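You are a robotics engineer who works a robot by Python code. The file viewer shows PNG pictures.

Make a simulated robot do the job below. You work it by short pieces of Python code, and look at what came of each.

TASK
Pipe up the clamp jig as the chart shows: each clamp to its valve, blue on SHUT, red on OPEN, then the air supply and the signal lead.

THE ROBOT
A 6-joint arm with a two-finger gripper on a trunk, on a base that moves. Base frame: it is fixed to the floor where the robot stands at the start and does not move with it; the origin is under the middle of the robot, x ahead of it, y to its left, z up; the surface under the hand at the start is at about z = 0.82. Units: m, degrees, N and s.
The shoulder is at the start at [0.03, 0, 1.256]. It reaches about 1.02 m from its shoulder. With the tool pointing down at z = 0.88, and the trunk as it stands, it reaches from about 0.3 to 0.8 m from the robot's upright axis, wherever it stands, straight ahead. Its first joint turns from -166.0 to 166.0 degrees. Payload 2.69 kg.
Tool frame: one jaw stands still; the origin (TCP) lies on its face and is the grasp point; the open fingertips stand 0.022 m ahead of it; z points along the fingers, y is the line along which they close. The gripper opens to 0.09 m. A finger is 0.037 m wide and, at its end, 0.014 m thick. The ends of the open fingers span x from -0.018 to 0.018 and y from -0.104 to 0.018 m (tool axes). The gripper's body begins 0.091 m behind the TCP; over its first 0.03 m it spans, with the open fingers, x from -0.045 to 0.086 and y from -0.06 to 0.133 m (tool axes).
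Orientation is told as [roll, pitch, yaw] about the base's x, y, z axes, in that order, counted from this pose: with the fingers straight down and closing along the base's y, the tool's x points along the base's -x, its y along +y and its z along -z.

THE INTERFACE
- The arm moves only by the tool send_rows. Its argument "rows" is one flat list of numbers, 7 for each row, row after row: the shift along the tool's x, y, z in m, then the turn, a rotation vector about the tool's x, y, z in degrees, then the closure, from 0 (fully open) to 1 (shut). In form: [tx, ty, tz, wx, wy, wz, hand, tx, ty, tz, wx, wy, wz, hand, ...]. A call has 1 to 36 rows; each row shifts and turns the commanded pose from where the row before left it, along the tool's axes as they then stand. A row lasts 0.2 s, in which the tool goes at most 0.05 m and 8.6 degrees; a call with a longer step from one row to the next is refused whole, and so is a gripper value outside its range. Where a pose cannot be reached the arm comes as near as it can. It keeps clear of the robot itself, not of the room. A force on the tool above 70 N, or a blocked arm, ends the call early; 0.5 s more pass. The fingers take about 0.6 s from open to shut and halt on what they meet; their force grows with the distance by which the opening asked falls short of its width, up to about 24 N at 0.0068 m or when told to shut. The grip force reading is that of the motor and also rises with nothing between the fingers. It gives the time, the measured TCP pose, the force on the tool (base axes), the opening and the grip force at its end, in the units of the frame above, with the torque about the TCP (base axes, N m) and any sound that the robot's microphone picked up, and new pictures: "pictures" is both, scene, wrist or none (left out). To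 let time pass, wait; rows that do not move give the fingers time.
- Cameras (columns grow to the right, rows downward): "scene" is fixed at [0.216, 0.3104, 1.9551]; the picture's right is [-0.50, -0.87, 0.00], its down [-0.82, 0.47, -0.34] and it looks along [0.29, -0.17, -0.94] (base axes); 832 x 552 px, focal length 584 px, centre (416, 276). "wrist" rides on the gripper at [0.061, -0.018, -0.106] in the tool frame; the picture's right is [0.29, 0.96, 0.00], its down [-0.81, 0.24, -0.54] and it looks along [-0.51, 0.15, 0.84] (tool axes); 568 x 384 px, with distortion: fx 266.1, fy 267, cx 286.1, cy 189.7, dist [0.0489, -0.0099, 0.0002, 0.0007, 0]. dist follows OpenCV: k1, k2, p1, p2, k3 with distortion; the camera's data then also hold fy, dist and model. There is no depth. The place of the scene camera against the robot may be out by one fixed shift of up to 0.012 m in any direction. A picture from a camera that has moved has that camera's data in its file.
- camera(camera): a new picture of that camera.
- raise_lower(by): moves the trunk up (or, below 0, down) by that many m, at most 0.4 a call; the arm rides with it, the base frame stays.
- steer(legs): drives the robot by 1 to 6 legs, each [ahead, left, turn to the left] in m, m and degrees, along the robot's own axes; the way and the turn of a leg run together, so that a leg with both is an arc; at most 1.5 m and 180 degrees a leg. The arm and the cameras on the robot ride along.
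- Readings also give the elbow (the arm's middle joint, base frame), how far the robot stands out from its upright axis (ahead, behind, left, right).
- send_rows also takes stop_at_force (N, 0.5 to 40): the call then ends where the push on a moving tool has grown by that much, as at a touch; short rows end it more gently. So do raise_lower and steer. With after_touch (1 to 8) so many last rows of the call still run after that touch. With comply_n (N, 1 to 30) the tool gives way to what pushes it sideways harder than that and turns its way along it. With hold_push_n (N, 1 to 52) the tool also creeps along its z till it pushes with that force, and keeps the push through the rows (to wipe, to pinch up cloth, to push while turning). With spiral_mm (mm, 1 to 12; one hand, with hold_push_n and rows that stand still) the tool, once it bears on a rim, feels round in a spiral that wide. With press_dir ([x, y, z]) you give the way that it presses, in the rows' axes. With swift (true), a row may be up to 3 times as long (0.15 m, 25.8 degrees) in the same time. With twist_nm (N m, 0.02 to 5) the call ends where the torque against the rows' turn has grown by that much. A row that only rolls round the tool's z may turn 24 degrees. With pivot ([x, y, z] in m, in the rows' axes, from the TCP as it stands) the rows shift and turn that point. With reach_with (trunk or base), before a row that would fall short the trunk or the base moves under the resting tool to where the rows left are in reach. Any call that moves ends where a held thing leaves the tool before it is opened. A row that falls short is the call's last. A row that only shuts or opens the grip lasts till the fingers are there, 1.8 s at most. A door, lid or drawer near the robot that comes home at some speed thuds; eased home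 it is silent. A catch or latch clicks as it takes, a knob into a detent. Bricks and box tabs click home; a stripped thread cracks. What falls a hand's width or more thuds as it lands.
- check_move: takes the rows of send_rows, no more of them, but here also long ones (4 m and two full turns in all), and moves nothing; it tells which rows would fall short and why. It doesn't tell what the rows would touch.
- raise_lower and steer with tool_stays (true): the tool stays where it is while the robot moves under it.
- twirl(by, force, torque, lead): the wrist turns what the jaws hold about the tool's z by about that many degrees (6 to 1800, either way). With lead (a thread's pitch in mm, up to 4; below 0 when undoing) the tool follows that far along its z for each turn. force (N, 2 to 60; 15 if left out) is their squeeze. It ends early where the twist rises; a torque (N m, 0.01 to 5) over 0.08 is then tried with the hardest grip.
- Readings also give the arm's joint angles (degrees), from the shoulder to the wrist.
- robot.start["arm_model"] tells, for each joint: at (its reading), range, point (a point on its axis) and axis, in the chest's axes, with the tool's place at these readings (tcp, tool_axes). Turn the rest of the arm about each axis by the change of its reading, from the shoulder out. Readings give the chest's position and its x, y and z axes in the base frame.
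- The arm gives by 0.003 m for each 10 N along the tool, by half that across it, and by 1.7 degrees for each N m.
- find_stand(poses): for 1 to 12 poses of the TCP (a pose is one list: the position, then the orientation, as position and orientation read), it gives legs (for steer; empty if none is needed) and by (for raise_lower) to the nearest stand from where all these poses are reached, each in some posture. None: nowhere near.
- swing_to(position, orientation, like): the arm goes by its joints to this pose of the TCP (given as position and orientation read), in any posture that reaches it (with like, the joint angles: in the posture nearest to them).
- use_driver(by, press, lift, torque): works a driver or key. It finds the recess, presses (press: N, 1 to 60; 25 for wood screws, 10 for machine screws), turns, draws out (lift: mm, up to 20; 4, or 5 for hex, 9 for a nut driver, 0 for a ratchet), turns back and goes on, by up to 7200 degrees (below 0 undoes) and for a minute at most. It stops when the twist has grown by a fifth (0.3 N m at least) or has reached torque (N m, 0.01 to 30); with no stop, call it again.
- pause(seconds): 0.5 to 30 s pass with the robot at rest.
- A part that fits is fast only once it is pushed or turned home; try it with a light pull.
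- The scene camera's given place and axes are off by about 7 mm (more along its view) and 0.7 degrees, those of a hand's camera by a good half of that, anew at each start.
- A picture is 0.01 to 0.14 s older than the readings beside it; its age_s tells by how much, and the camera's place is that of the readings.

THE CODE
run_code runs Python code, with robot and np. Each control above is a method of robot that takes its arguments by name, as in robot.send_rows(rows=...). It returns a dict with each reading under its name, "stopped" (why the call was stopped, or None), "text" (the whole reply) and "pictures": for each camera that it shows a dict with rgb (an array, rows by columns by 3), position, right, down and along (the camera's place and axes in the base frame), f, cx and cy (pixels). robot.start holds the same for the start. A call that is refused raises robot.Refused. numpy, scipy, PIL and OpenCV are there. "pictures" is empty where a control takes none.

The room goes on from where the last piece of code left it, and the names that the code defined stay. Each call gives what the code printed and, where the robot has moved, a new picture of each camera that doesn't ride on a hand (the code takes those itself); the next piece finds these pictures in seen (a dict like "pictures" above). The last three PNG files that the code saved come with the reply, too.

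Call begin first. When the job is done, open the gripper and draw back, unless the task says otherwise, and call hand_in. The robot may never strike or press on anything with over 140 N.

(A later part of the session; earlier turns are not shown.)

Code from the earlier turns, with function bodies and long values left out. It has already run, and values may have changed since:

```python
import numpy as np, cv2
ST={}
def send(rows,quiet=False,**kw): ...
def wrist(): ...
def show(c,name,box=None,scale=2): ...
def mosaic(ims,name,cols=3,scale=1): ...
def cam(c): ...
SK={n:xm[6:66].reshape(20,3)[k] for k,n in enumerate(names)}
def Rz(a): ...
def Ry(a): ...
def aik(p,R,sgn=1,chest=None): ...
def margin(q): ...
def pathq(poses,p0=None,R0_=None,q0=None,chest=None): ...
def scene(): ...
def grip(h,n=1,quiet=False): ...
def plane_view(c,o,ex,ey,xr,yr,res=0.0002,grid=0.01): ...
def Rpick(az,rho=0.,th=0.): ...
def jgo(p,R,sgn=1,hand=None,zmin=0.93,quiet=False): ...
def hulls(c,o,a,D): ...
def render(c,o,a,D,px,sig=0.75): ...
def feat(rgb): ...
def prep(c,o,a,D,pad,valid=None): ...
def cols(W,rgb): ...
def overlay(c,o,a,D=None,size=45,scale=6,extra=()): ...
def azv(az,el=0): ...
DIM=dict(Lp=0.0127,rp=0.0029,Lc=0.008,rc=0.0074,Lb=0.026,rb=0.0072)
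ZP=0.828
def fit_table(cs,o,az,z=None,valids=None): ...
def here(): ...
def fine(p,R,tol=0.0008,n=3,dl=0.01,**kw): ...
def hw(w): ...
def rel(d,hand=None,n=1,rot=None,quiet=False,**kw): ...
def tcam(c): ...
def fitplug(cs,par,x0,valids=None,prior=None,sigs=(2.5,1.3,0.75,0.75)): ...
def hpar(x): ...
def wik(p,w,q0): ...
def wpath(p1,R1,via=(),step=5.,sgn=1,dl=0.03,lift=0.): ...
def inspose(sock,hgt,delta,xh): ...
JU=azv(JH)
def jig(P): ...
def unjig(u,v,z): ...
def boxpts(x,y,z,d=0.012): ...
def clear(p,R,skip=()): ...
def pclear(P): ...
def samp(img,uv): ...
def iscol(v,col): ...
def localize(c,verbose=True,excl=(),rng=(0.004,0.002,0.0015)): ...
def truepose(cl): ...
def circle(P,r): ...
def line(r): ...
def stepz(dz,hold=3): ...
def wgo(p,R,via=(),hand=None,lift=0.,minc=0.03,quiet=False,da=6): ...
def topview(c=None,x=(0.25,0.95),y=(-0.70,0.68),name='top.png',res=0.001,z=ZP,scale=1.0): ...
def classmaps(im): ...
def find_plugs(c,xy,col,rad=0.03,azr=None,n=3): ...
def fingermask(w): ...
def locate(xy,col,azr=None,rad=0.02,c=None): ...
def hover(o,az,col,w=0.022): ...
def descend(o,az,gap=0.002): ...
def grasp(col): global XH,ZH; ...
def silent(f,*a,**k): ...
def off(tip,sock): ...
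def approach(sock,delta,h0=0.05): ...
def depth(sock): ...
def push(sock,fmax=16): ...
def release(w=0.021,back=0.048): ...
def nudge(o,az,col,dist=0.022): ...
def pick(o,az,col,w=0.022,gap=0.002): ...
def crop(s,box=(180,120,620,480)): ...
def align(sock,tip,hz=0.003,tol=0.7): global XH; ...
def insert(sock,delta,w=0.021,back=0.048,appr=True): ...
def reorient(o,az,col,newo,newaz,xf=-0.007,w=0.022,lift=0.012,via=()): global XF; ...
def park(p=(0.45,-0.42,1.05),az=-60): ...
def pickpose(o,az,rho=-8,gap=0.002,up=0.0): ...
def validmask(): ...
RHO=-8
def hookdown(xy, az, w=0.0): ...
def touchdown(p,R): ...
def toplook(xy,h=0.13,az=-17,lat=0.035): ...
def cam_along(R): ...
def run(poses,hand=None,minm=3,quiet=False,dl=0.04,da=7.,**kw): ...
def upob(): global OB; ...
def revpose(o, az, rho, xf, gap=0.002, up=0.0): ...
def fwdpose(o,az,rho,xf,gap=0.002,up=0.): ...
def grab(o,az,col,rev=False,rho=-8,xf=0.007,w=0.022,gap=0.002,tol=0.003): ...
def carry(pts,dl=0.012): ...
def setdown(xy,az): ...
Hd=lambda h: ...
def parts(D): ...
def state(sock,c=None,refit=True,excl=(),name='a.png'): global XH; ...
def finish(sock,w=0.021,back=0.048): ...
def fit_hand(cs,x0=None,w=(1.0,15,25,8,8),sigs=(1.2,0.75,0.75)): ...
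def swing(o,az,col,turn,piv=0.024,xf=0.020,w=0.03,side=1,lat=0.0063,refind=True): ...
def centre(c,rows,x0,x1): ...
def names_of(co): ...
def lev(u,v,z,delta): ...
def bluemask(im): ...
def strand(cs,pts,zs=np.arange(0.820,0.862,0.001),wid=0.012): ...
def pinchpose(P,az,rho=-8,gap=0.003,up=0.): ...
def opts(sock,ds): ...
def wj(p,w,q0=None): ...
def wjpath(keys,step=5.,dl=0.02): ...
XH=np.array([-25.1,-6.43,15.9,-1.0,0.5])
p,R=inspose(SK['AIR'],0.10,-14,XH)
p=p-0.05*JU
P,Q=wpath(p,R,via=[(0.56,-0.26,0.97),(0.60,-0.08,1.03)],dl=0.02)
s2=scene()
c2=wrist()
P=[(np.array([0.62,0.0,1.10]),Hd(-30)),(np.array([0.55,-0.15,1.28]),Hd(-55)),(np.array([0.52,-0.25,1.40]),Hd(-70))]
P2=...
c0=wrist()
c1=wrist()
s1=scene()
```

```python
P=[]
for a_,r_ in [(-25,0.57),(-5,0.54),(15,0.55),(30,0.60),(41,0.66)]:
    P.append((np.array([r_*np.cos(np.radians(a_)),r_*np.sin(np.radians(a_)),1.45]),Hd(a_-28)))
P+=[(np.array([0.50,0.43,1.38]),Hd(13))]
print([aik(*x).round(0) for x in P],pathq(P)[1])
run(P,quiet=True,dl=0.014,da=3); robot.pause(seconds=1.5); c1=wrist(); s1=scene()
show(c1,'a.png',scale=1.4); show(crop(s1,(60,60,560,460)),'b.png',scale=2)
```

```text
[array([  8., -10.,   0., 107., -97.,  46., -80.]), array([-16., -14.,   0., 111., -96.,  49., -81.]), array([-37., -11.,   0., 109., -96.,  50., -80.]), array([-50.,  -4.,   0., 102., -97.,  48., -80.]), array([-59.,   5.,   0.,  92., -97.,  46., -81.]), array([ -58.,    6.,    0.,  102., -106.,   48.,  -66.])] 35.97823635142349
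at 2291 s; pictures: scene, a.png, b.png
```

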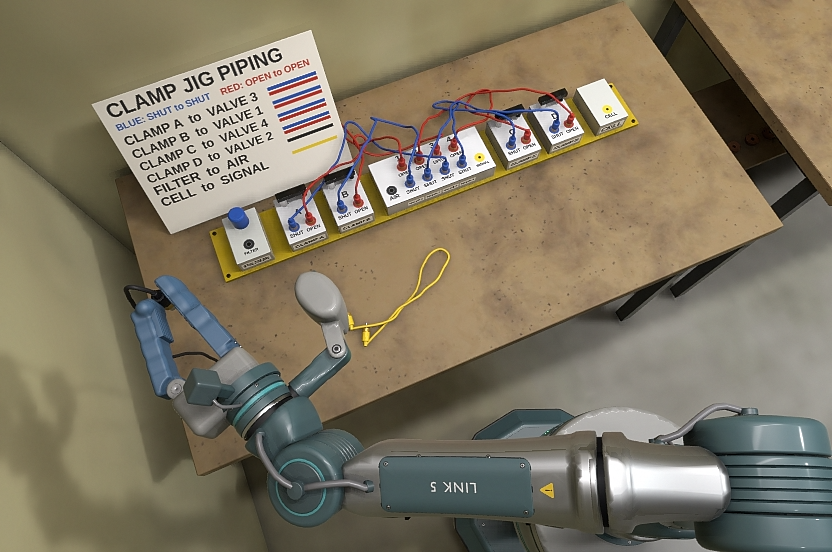

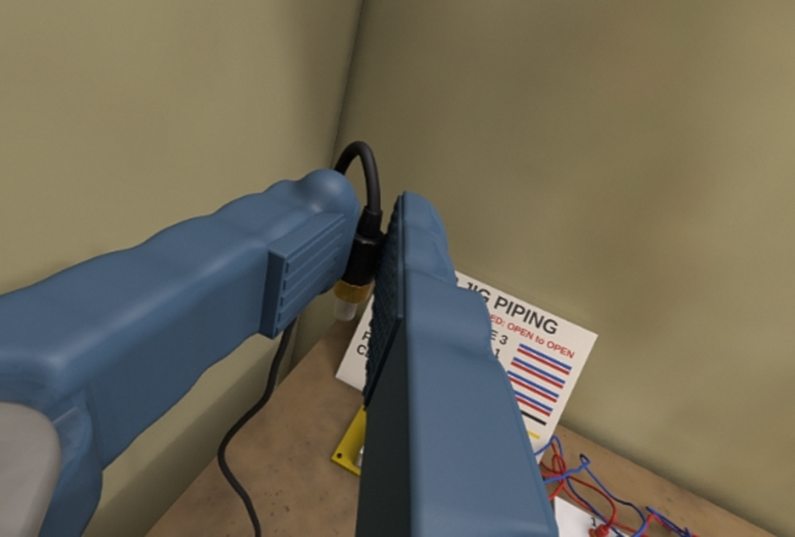

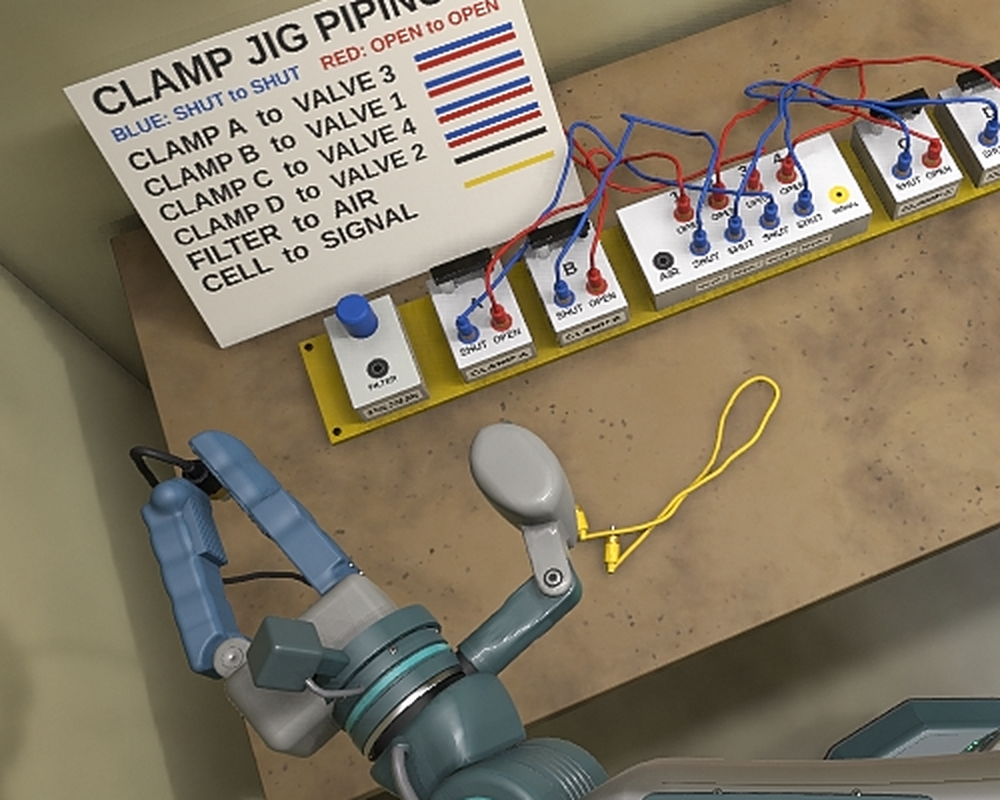

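```python
p,R=inspose(SK['AIR'],0.10,-13,XH); p=p-0.05*JU
P=[(np.array([0.55,0.44,1.37]),Hd(14)),(np.array([0.555,0.42,1.33]),Hd(12)),(np.array([0.58,0.32,1.26]),Hd(3)),(np.array([0.61,0.19,1.14]),Hd(-8)),(np.array([0.65,0.07,1.03]),Hd(-18)),(p,R)]
print([aik(*x).round(0) for x in P],pathq(P)[1])
run(P[:4],quiet=True,dl=0.012,da=3); c0=wrist(); s0=scene()
run(P[4:],quiet=True,dl=0.012,da=3); c1=wrist(); s1=scene()
mosaic([c0['rgb'],c1['rgb']],'a.png',cols=2,scale=1.3); mosaic([crop(s0,(130,120,530,460)),crop(s1,(130,120,530,460))],'b.png',cols=2,scale=2)
```

```text
[array([ -53.,   10.,    0.,   97., -110.,   42.,  -63.]), array([ -52.,   11.,    0.,  103., -116.,   45.,  -56.]), array([ -45.,   10.,    0.,  115., -123.,   53.,  -43.]), array([ -33.,   18.,    0.,  127., -133.,   65.,  -24.]), array([ -20.,   33.,    0.,  127., -140.,   75.,  -12.]), array([ -18.,   40.,    0.,  121., -140.,   75.,  -13.])] 18.618105139894794
at 2308 s; pictures: scene, a.png, b.png
```

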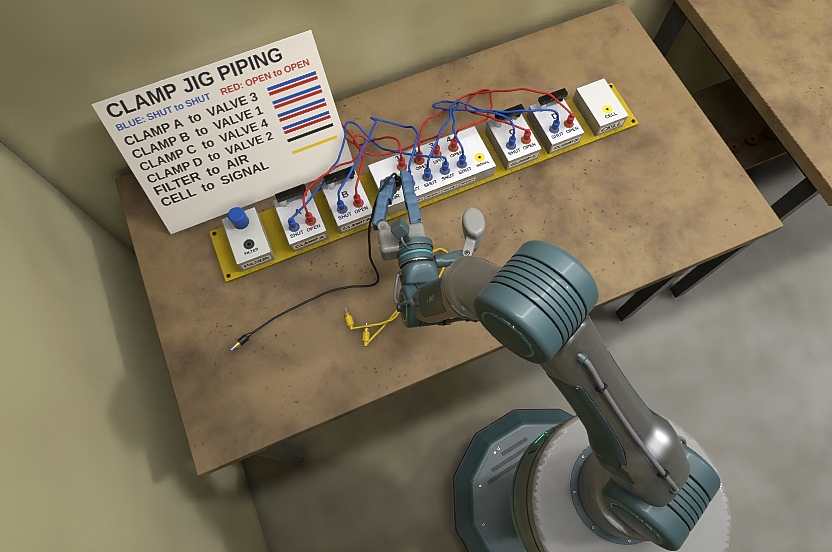

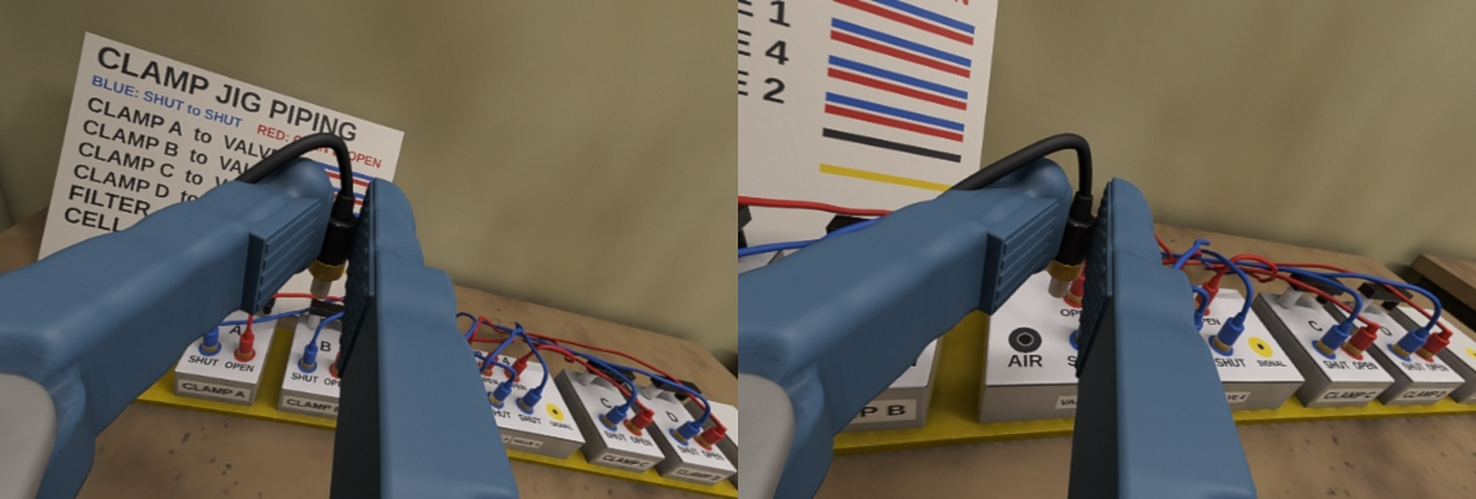

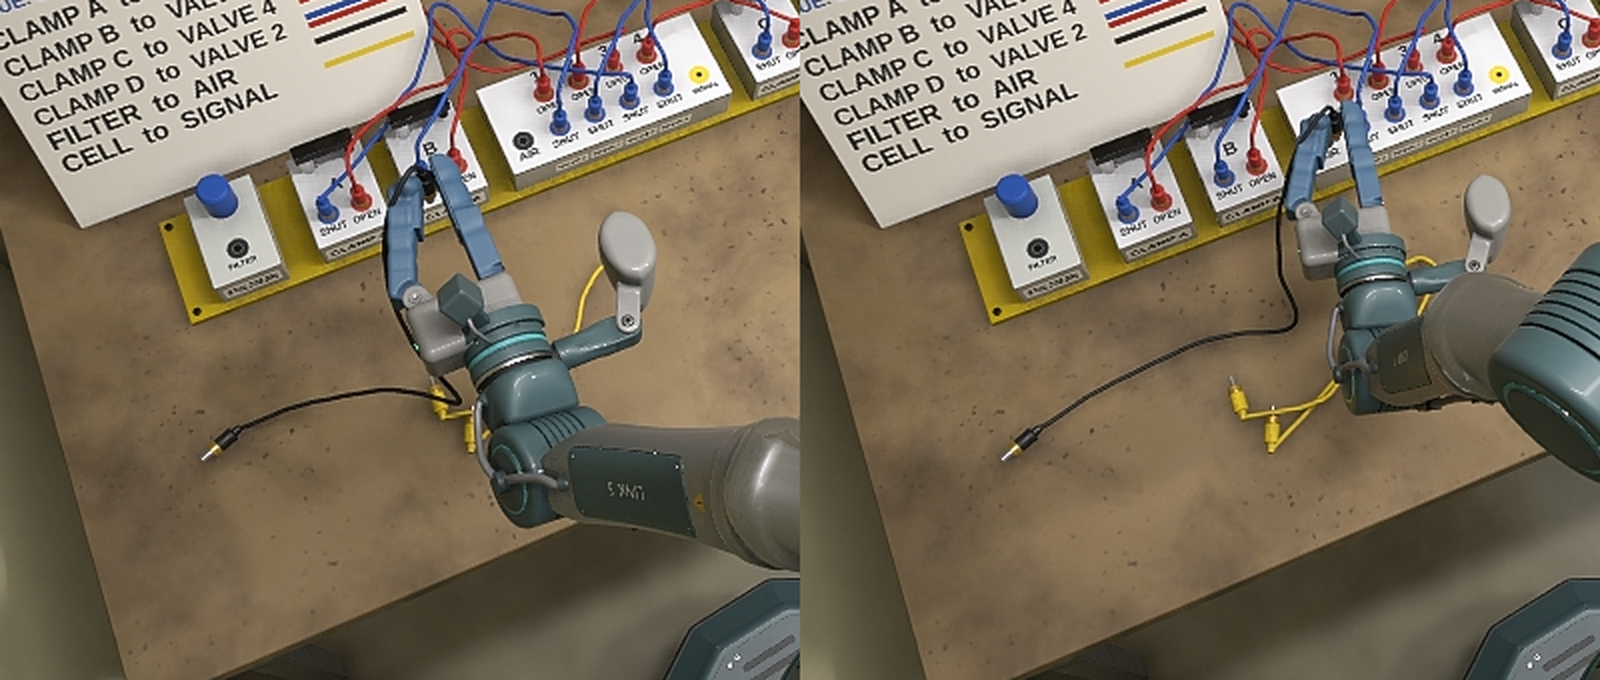

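```python
p,R=inspose(SK['AIR'],0.075,-13,XH); run([(p,R)],quiet=True,dl=0.012)
ok=insert('AIR',-13,w=0.02); upob()
```

```text
loc [ 0.86  0.57  0.79  0.01 -0.   -0.01  0.21] rms 0.19 {'AIR': 31, 'S2': 22, 'S3': 34, 'S4': 35, 'O2': 13, 'O3': 12, 'O4': 20, 'SIG': 48, 'CS': 25}
hand [-25.21  -6.77  13.73  -1.23   0.23] 0.16
tip-sock (u,v,z) mm [ 4.24 -0.64  3.83] axis [0.1 0.3]
align [2.15 0.35 4.97] [-25.2  -6.8  13.7  -1.3   0.2] [0.5, 0.0, -0.2]
align [ 1.32 -0.14  4.54] [-25.2  -6.8  13.7  -1.3   0.2] [0.2, 0.3, 0.0]
align [0.86 0.02 5.01] [-25.2  -6.8  13.7  -1.3   0.2] [-0.3, 0.0, 0.4]
align [-0.22  0.74  3.26] [-25.2  -6.8  13.7  -1.3   0.2] [0.6, -1.1, -0.5]
align [-0.36  0.84  3.05] [-25.2  -6.8  13.7  -1.3   0.2] [-1.0, 0.4, -0.2]
align [ 0.35 -0.22  2.96] [-25.2  -6.8  13.7  -1.3   0.2] [0.0, 0.5, 1.1]
entered [ 0.65  0.04 -3.93] [-0.7, 1.8, 3.8]
['heard: snap'] at step 4
forces [4.48, 7.01, 8.97, 10.45, 8.81, 11.09, 15.23, 18.89] depth [  0.75  -0.18 -12.73] lateral F [-3.24, 1.76]
pull [15.51, 9.61, 6.05, 1.89, -0.32, -2.07, -3.91] depth [  0.32  -0.26 -12.66]
SEATED
at 2339 s; pictures: scene, a.png, b.png
```

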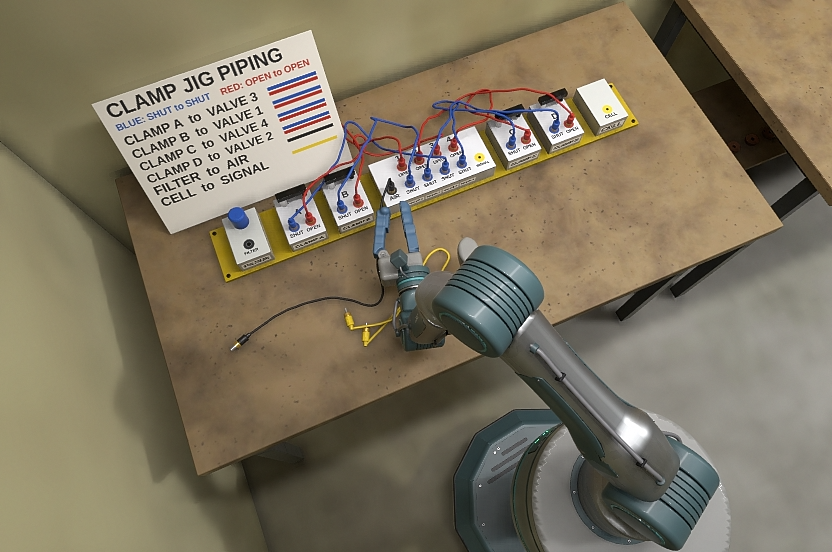

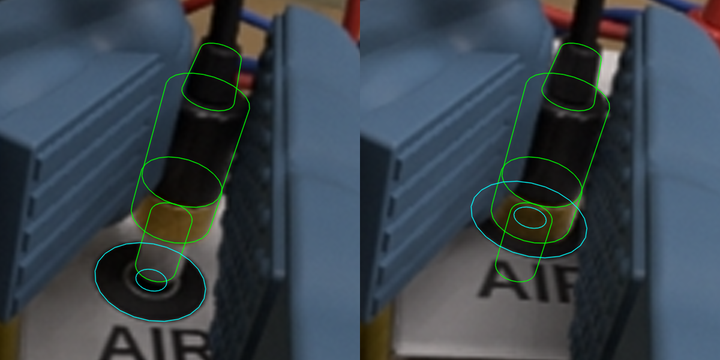

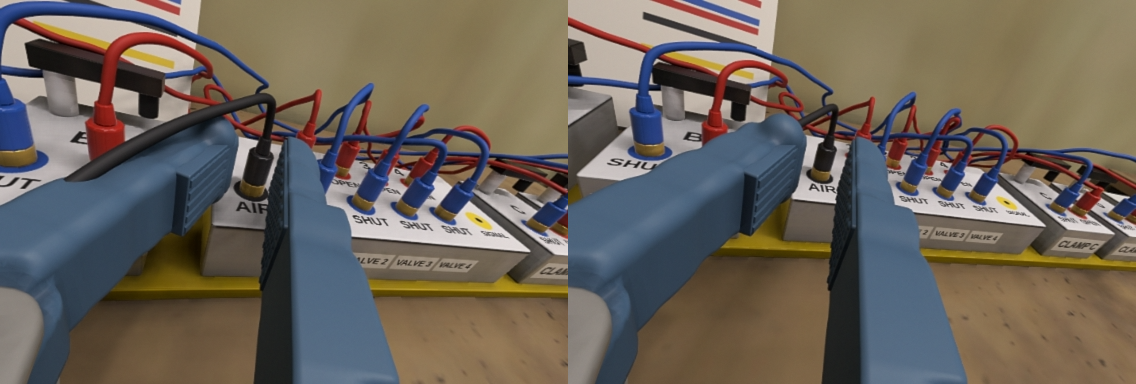

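```python
send([[0,0.003,-0.01,0,0,0,ST['hand']]]*4,quiet=True,stop_at_force=4)
run([(ST['p']+[0.0,-0.01,0.14],ST['R'])],quiet=True)
s=scene(); f=find_plugs(s,(0.585,0.485),'k',0.04); print(f); show(crop(s,(180,150,480,400)),'b.png',scale=3)
o,az,_=f[0]
p,R=pickpose(o,az,RHO,gap=0.004,up=0.09); print(aik(p,R).round(0))
wgo(p,R,via=[(0.60,0.22,1.12),(0.58,0.40,1.05)],hand=hw(0.022),quiet=True)
pick(o,az,'k')
```

```text
[(array([0.6236, 0.4753, 0.828 ]), 108.0, 1.06), (array([0.6166, 0.4655, 0.828 ]), 138.0, 0.67)]
[-37.  73.   0.  19.   3.  96. -71.]
plug [0.627  0.4745 0.828 ] 110.6 score 1.49 cost 0.14
err before descent [ -3.9  -0.5 -15. ]
t 2354.8 p [0.6269, 0.4497, 0.8415] F [-0.4, -0.2, 1.1] T [0.02, -0.01, 0.02] w 0.0216 ["stopped in row 12: the force on the tool changed by as much as was asked; the commanded pose now lies on the row's line, as far along as the tool got"]
touch height mm -0.8
t 2356.3 p [0.6266, 0.4485, 0.8416] F [-0.2, 0.9, 0.4] T [0.0, 0.02, 0.0] w 0.0116 ['mean force: [-0.19, 0.12, 0.51]']
hand [-25.16  -6.56  12.8    0.     0.09] 0.22 w 0.0116
at 2358 s; pictures: scene, b.png, a.png
```

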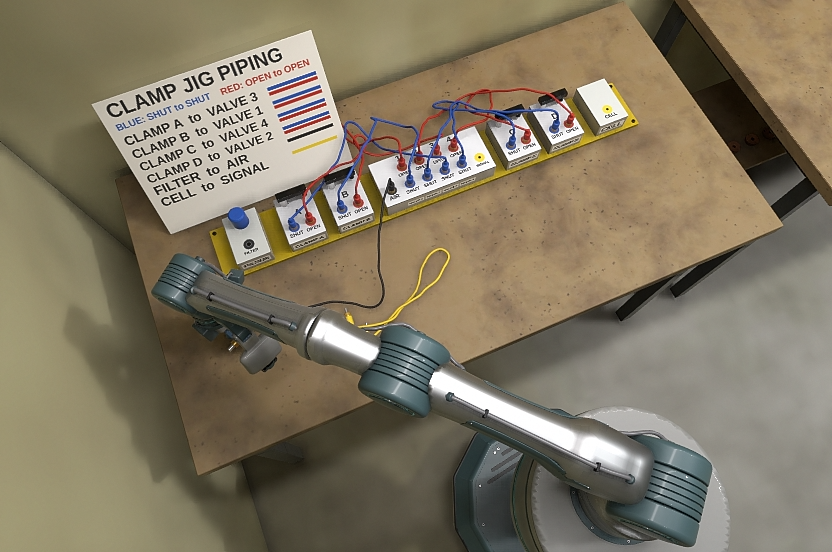

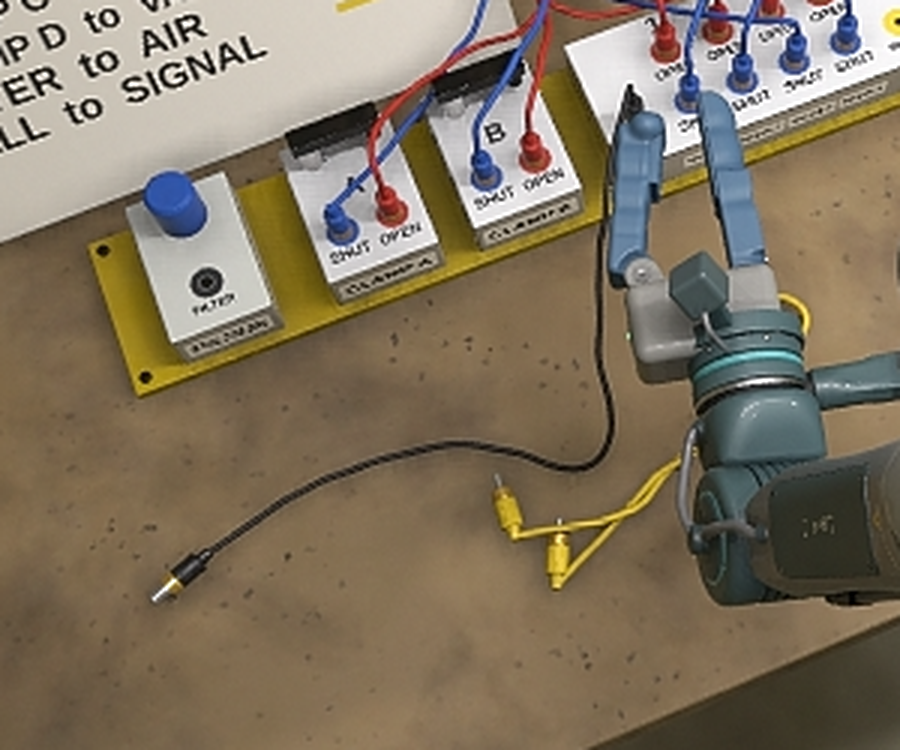

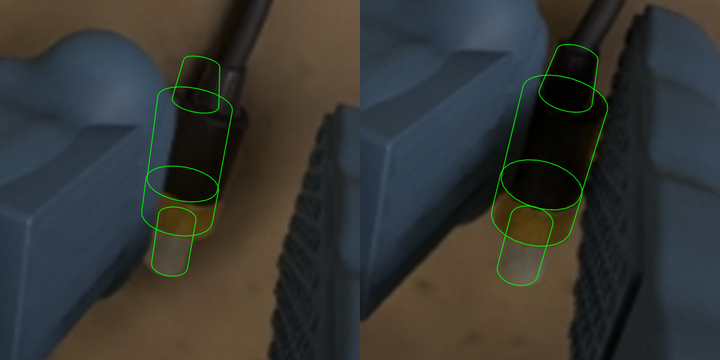

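```python
p,R=inspose(SK['F'],0.11,-5,XH); p=p-0.05*JU
P,Q=wpath(p,R,via=[(0.61,0.42,0.96),(0.66,0.38,1.06)],dl=0.02); print(pclear(P),Q[-1].round(0),pathq(P)[1])
run(P,quiet=True,da=6,minm=1.5); s2=scene(); c2=wrist()
show(crop(s2,(130,120,530,400)),'b.png',scale=2.6); show(c2,'a.png',scale=1.6)
```

```text
(np.float64(0.0322), ('fing', 'table')) [ -42.   53.    0.   87. -118.   68.  -35.] 28.85343765233939
at 2364 s; pictures: scene, b.png, a.png
```

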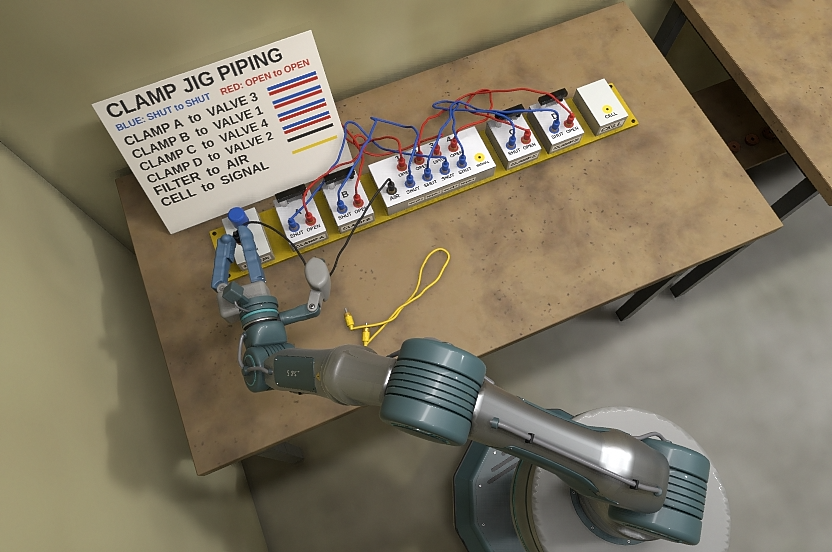

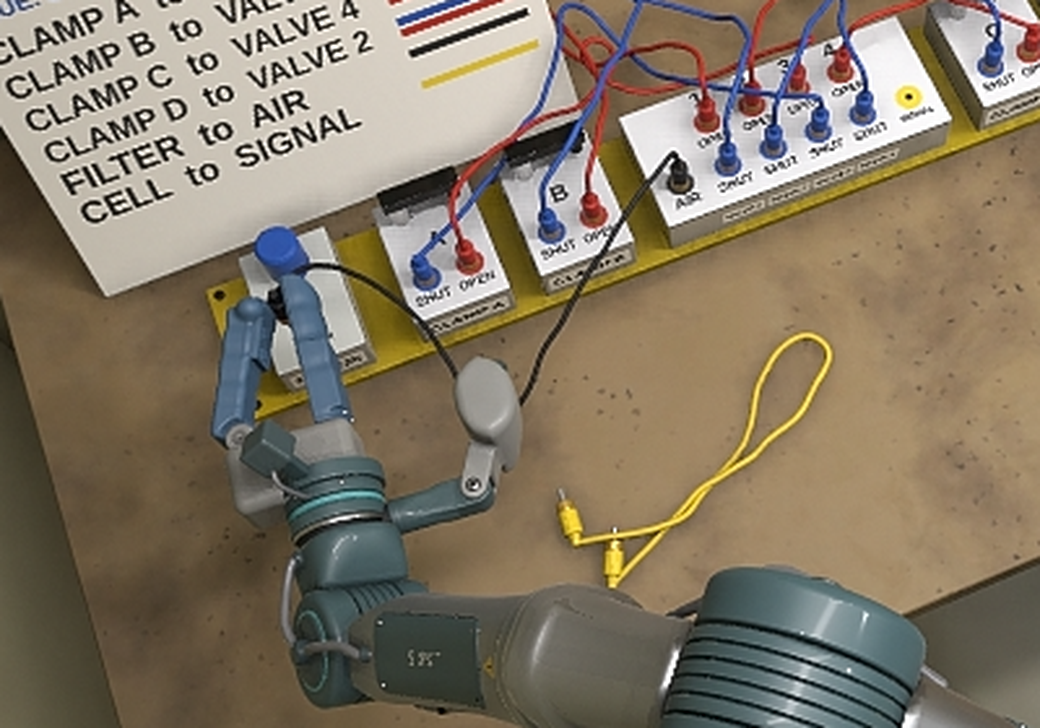

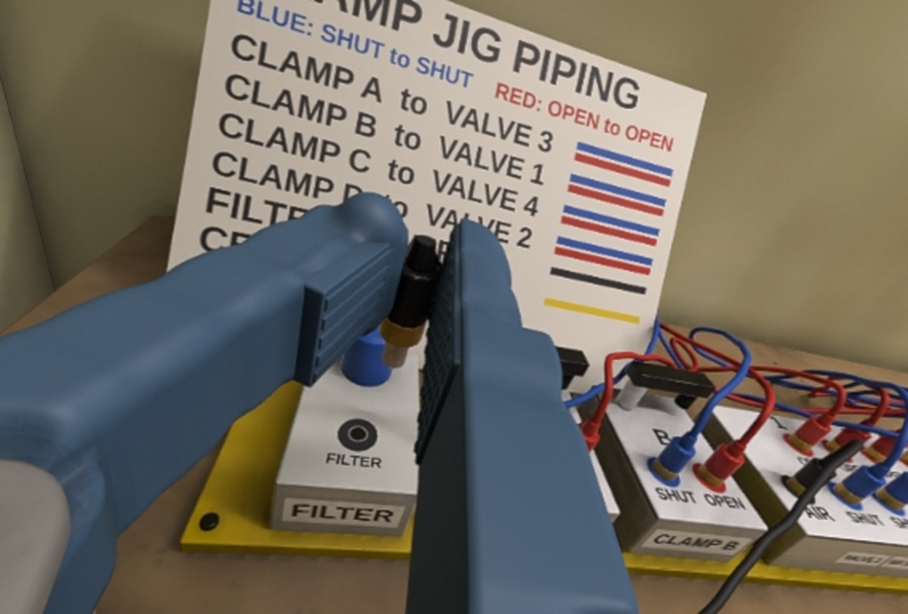

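```python
p,R=inspose(SK['F'],0.07,-5,XH); run([(p-0.008*JU,R)],quiet=True,dl=0.012)
ok=insert('F',-5,w=0.021); upob()
```

```text
loc [-0.16 -0.04  0.21  0.02 -0.01 -0.07  0.33] rms 0.15 {'F': 32, 'AS': 12, 'AO': 36, 'BS': 34, 'BO': 21}
hand [-24.98  -6.83  12.81  -1.09   0.1 ] 0.2
tip-sock (u,v,z) mm [-0.12 -0.46  6.74] axis [0.1 0.1]
align [-0.37 -0.27  4.8 ] [-24.9  -6.8  12.8  -1.    0.2] [0.3, -0.5, -0.7]
align [ 0.26 -0.09  5.13] [-24.9  -6.8  12.8  -1.    0.1] [0.7, 0.5, -0.3]
align [0.75 0.69 2.42] [-24.9  -6.8  12.8  -1.    0.1] [0.1, -0.4, -0.4]
entered [ 0.57  0.39 -2.74] [-1.0, 0.3, 3.9]
['heard: snap'] at step 4
forces [3.27, 5.63, 9.43, 11.67, 9.02, 11.77, 14.37, 18.14] depth [  0.62   0.46 -11.86] lateral F [-4.81, -3.19]
pull [15.53, 12.19, 8.1, 4.19, -0.79, -5.01] depth [  0.45   0.28 -11.81]
SEATED
at 2388 s; pictures: scene, a.png, b.png
```

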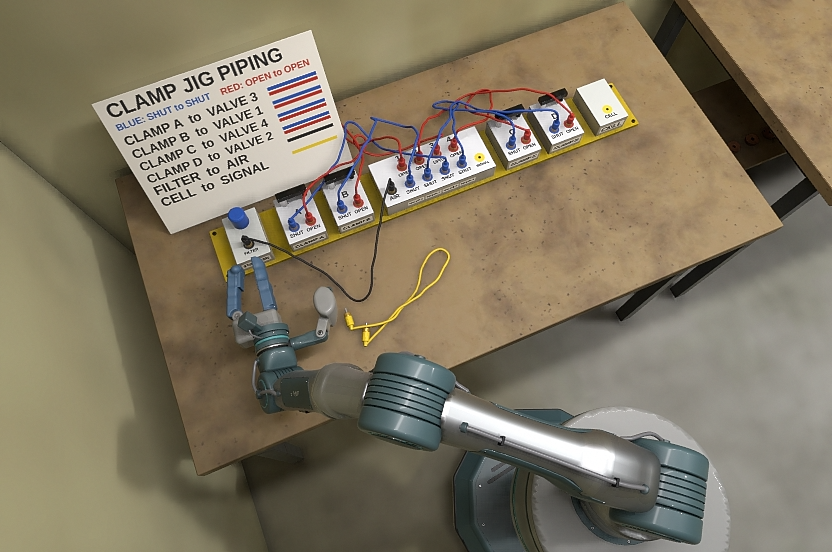

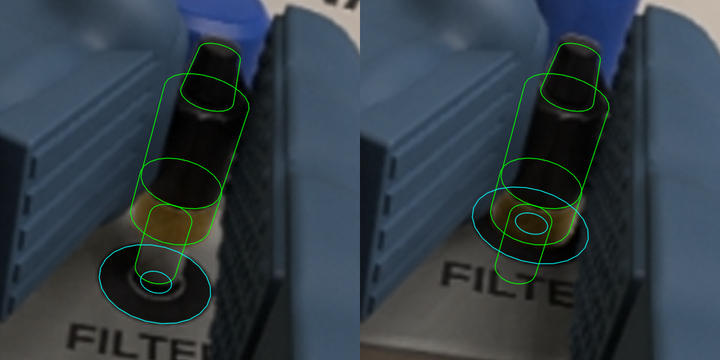

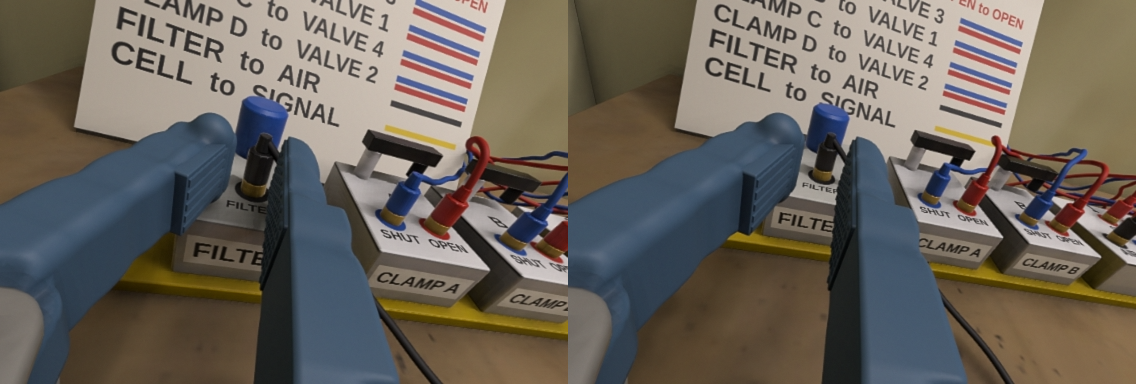

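```python
send([[0,0,-0.01,0,0,0,ST['hand']]]*2,quiet=True,stop_at_force=4)
run([(ST['p']+[-0.03,0,0.14],ST['R'])],quiet=True)
p,R=toplook((0.535,0.23),h=0.075,az=-10); print(clear(p,R),aik(p,R).round(0))
wgo(p,R,hand=hw(0.09),quiet=True,via=[(0.58,0.30,1.07)]); c=wrist(); show(c,'a.png',scale=2)
topview(cam(c),x=(0.47,0.63),y=(0.10,0.30),res=0.0002,name='b.png')
opts('SIG',(-30,-25,-20,5,10,14,17,20)); opts('CELL',(-55,-50,-45,-40,-15,-10,-5,0))
```

```text
(np.float64(0.043), ('fing', 'table')) [-21.  51.   0.  73.  13.  79.  26.]
SIG -30 [   0.   55.    0.  111. -142.   79.   -9.] 22.2 23.0 (np.float64(-0.0051), ('fing', 18)) (np.float64(0.0286), ('body', 'table'))
SIG -25 [   3.   55.    0.  113. -149.   79.   -7.] 14.8 15.4 (np.float64(-0.0069), ('fing', 18)) (np.float64(0.0286), ('body', 'table'))
SIG -20 [   5.   54.    0.  115. -157.   79.   -5.] 7.1 7.6 (np.float64(-0.0037), ('fing', 18)) (np.float64(0.0286), ('body', 'table'))
SIG 5 [ 18.  54.   0. 115. 164.  80.   2.] 0.1 0.4 (np.float64(-0.0054), ('fing', 18)) (np.float64(0.0286), ('body', 'table'))
SIG 10 [ 21.  54.   0. 114. 156.  79.   4.] 7.8 8.3 (np.float64(-0.0054), ('fing', 18)) (np.float64(0.0286), ('body', 'table'))
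SIG 14 [ 23.  55.   0. 112. 150.  79.   5.] 13.8 14.5 (np.float64(-0.0036), ('fing', 18)) (np.float64(0.0194), ('side', 0))
SIG 17 [ 24.  55.   0. 111. 146.  78.   7.] 18.3 19.0 (np.float64(-0.0016), ('fing', 18)) (np.float64(0.0114), ('side', 0))
SIG 20 [ 25.  56.   0. 110. 141.  78.   8.] 22.7 23.5 (np.float64(0.0004), ('fing', 18)) (np.float64(0.0032), ('side', 0))
CELL -55 [  25.   61.    0.   92. -139.   69.  -18.] 25.2 26.3 (np.float64(-0.0053), ('fing', 10)) (np.float64(-0.0013), ('body', 0))
CELL -50 [  27.   60.    0.   95. -146.   68.  -14.] 17.7 18.7 (np.float64(-0.0025), ('fing', 10)) (np.float64(-0.0011), ('body', 0))
CELL -45 [  29.   59.    0.   97. -154.   68.  -11.] 10.1 10.9 (np.float64(0.0001), ('fing', 10)) (np.float64(0.0087), ('body', 0))
CELL -40 [  31.   59.    0.   98. -162.   68.   -8.] 2.3 2.9 (np.float64(0.0048), ('fing', 0)) (np.float64(0.0182), ('body', 0))
CELL -15 [ 42.  59.   0.  97. 159.  68.   7.] 5.0 5.7 (np.float64(0.0048), ('fing', 0)) (np.float64(0.0283), ('body', 'table'))
CELL -10 [ 44.  60.   0.  95. 151.  68.  11.] 12.7 13.6 (np.float64(0.0049), ('fing', 0)) (np.float64(0.0283), ('body', 'table'))
CELL -5 [ 46.  61.   0.  93. 144.  68.  14.] 20.2 21.4 (np.float64(0.0049), ('fing', 0)) (np.float64(0.0283), ('body', 'table'))
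CELL 0 [ 48.  62.   0.  90. 136.  69.  18.] 27.6 28.8 (np.float64(0.0049), ('fing', 0)) (np.float64(0.0283), ('body', 'table'))
at 2403 s; pictures: scene, a.png, b.png
```

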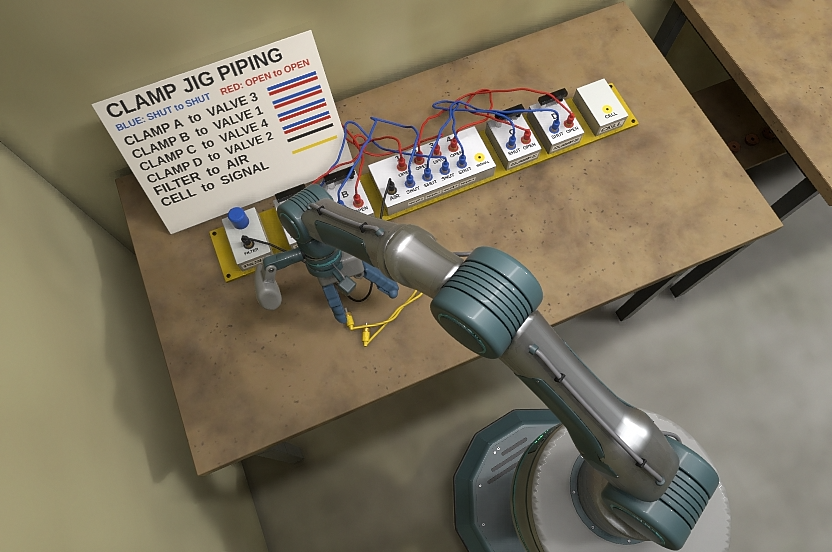

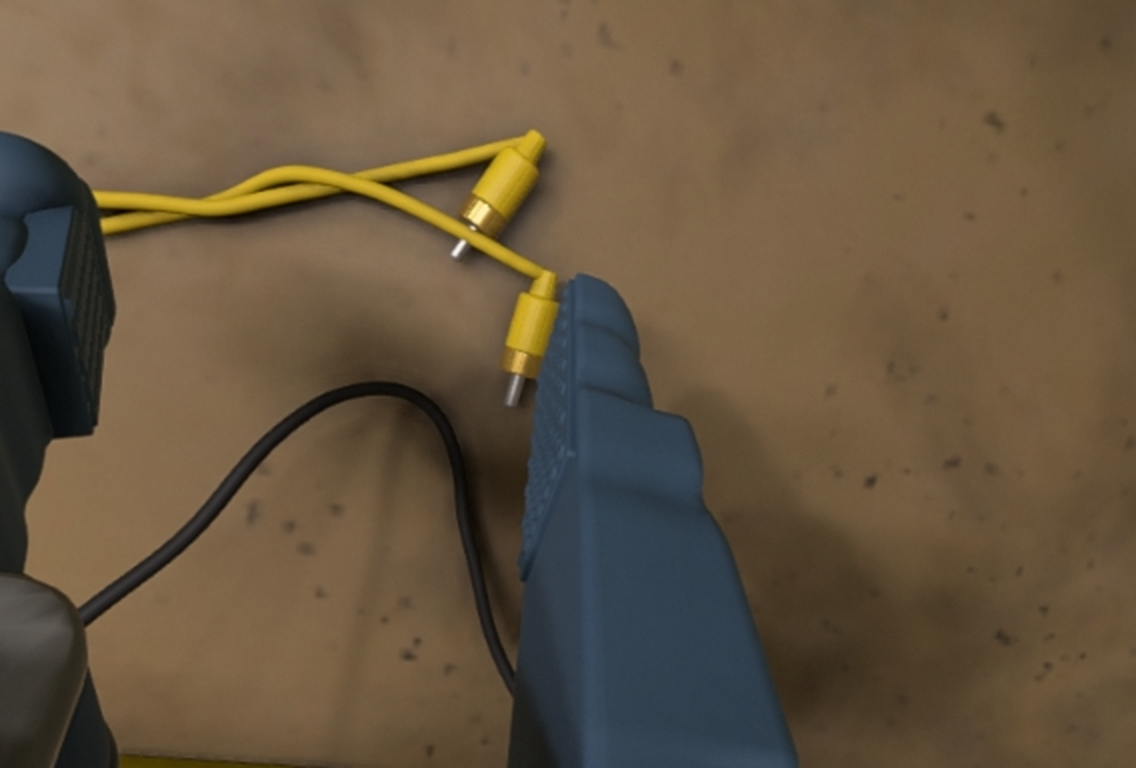

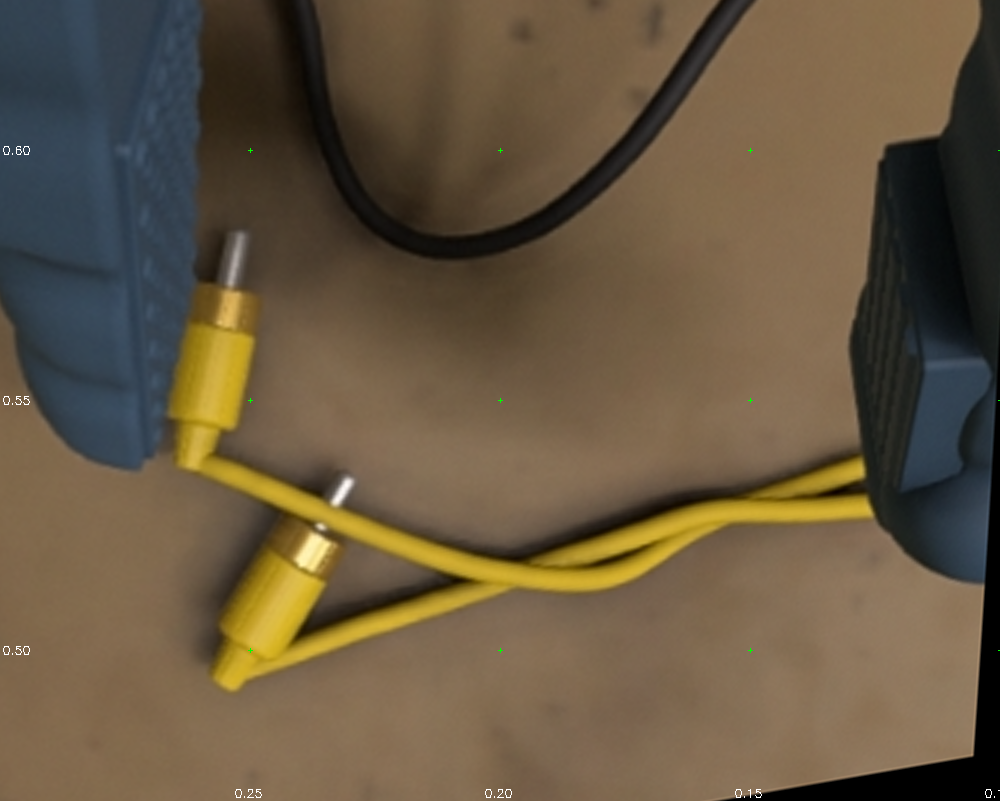

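```python
DIM['rp']=0.0024
f=find_plugs(cam(c),(0.572,0.254),'y',0.015,(-40,10)); print(f)
o,az=grab(np.array([0.572,0.254]),-13,'y',rev=False,rho=-8,xf=0.011,w=0.022,gap=0.002,tol=0.001)
assert ST['r']['width']>0.0098
carry([(0.55,0.24,-15,0.10),(0.54,0.17,-15,0.25)],dl=0.01); s0=scene()
Ra=ST['R'].copy()
P=[(np.array([0.55,0.10,1.28]),Ry(-25)@Ra),(np.array([0.56,0.03,1.40]),Ry(-45)@Ra),(np.array([0.56,0.0,1.52]),Ry(-62)@Ra)]
print([aik(*x).round(0) for x in P],pathq(P)[1])
run(P[:1],quiet=True,dl=0.01,da=3); s1=scene(); run(P[1:],quiet=True,dl=0.01,da=3); robot.pause(seconds=2); s2=scene()
mosaic([crop(x,(280,100,600,400)) for x in (s0,s1,s2)],'b.png',cols=3,scale=1.7); show(wrist(),'c.png',scale=1.4)
```

```text
[(array([0.5723, 0.2536, 0.828 ]), -12.0, 1.77), (array([0.5611, 0.2487, 0.828 ]), -40.0, 1.3), (array([0.559 , 0.2606, 0.828 ]), 8.0, 1.18)]
clear (np.float64(0.1025), ('body', 'table'))
plug [0.5718 0.2542 0.828 ] -11.5 score 1.33 cost 0.16
touch mm -1.4
width 0.0118
[array([-9., -0.,  0., 92.,  4., 60., 21.]), array([ 0., -7.,  0., 88., 11., 52.,  8.]), array([ 6., -9.,  0., 80., 19., 47., -1.])] 41.954245979618925
at 2435 s; pictures: scene, a.png, b.png, c.png
```

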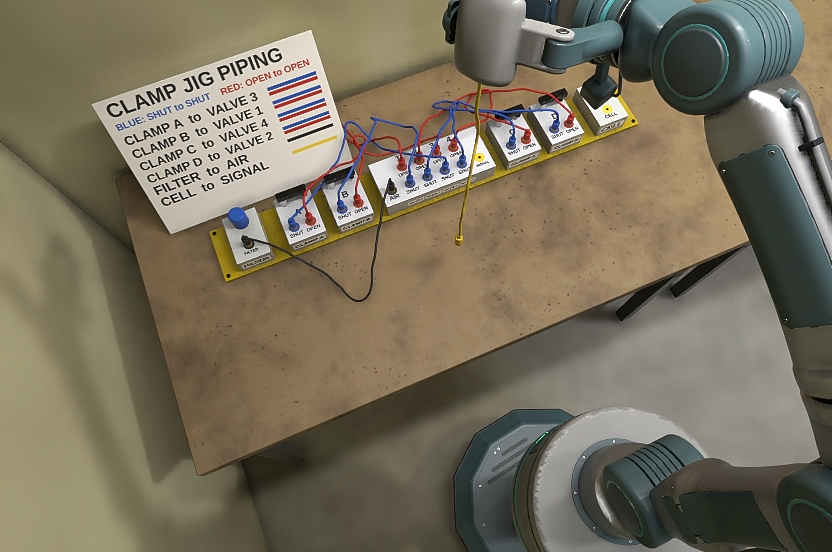

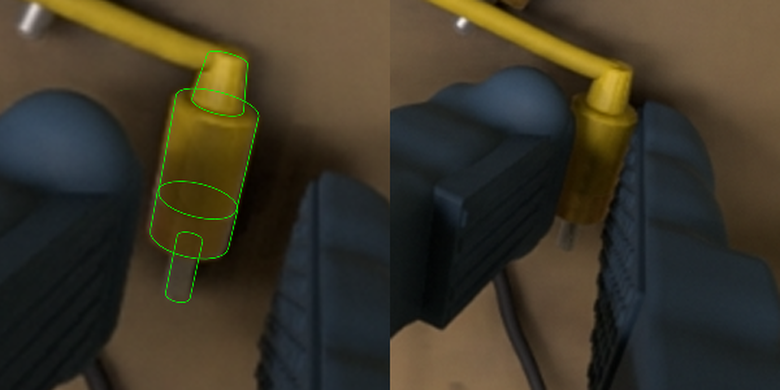

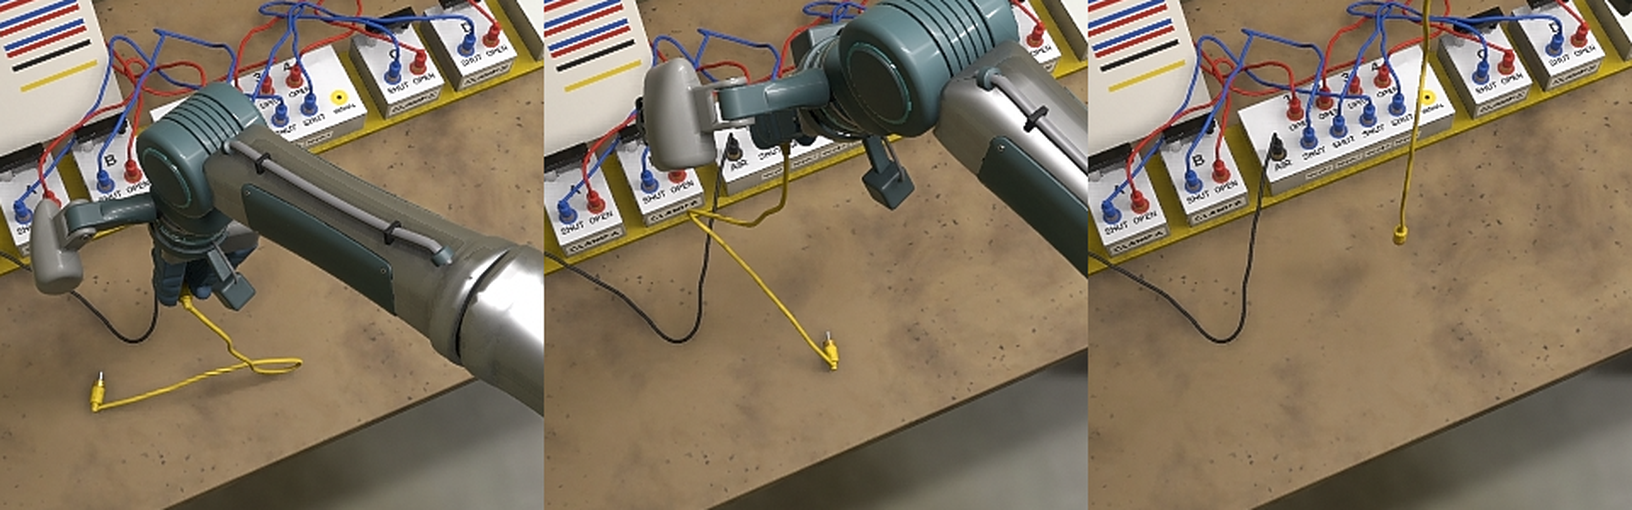

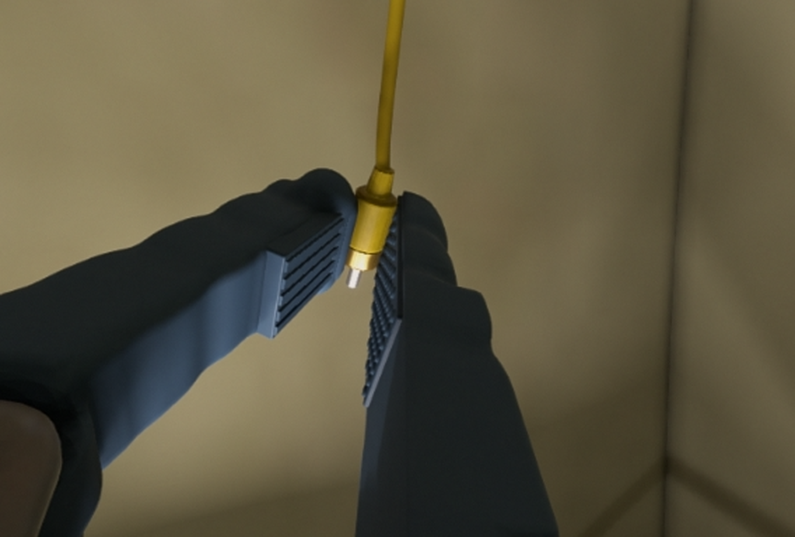

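```python
pe,Re=fwdpose(np.array([0.47,-0.50,ZP]),-103,-8,0.011,0,0.03)
via=[(0.57,0.03,1.46),(0.565,-0.06,1.40),(0.55,-0.19,1.30),(0.52,-0.32,1.16),(0.49,-0.43,1.0)]
P,Q=wpath(pe,Re,via=via,dl=0.013); print(pclear(P),len(P),Q[::12].round(0),pathq(P)[1])
run(P[:len(P)*3//5],quiet=True); s1=scene()
run(P[len(P)*3//5:],quiet=True); s=scene()
mosaic([crop(s1,(330,100,830,400)),crop(s,(330,100,830,400))],'b.png',cols=2,scale=1.6); show(wrist(),'a.png',scale=1.3)
```

```text
(np.float64(0.0277), ('fing', 'table')) 68 [[ 5. -8.  0. 79. 18. 48.  1.]
 [10. -8.  0. 90. 16. 47. 10.]
 [23. -4.  0. 96. 14. 47. 18.]
 [33.  5.  0. 98. 12. 46. 27.]
 [41. 18.  0. 97. 10. 46. 36.]
 [47. 35.  0. 90.  8. 46. 44.]] 40.30857900466069
at 2450 s; pictures: scene, b.png, a.png
```

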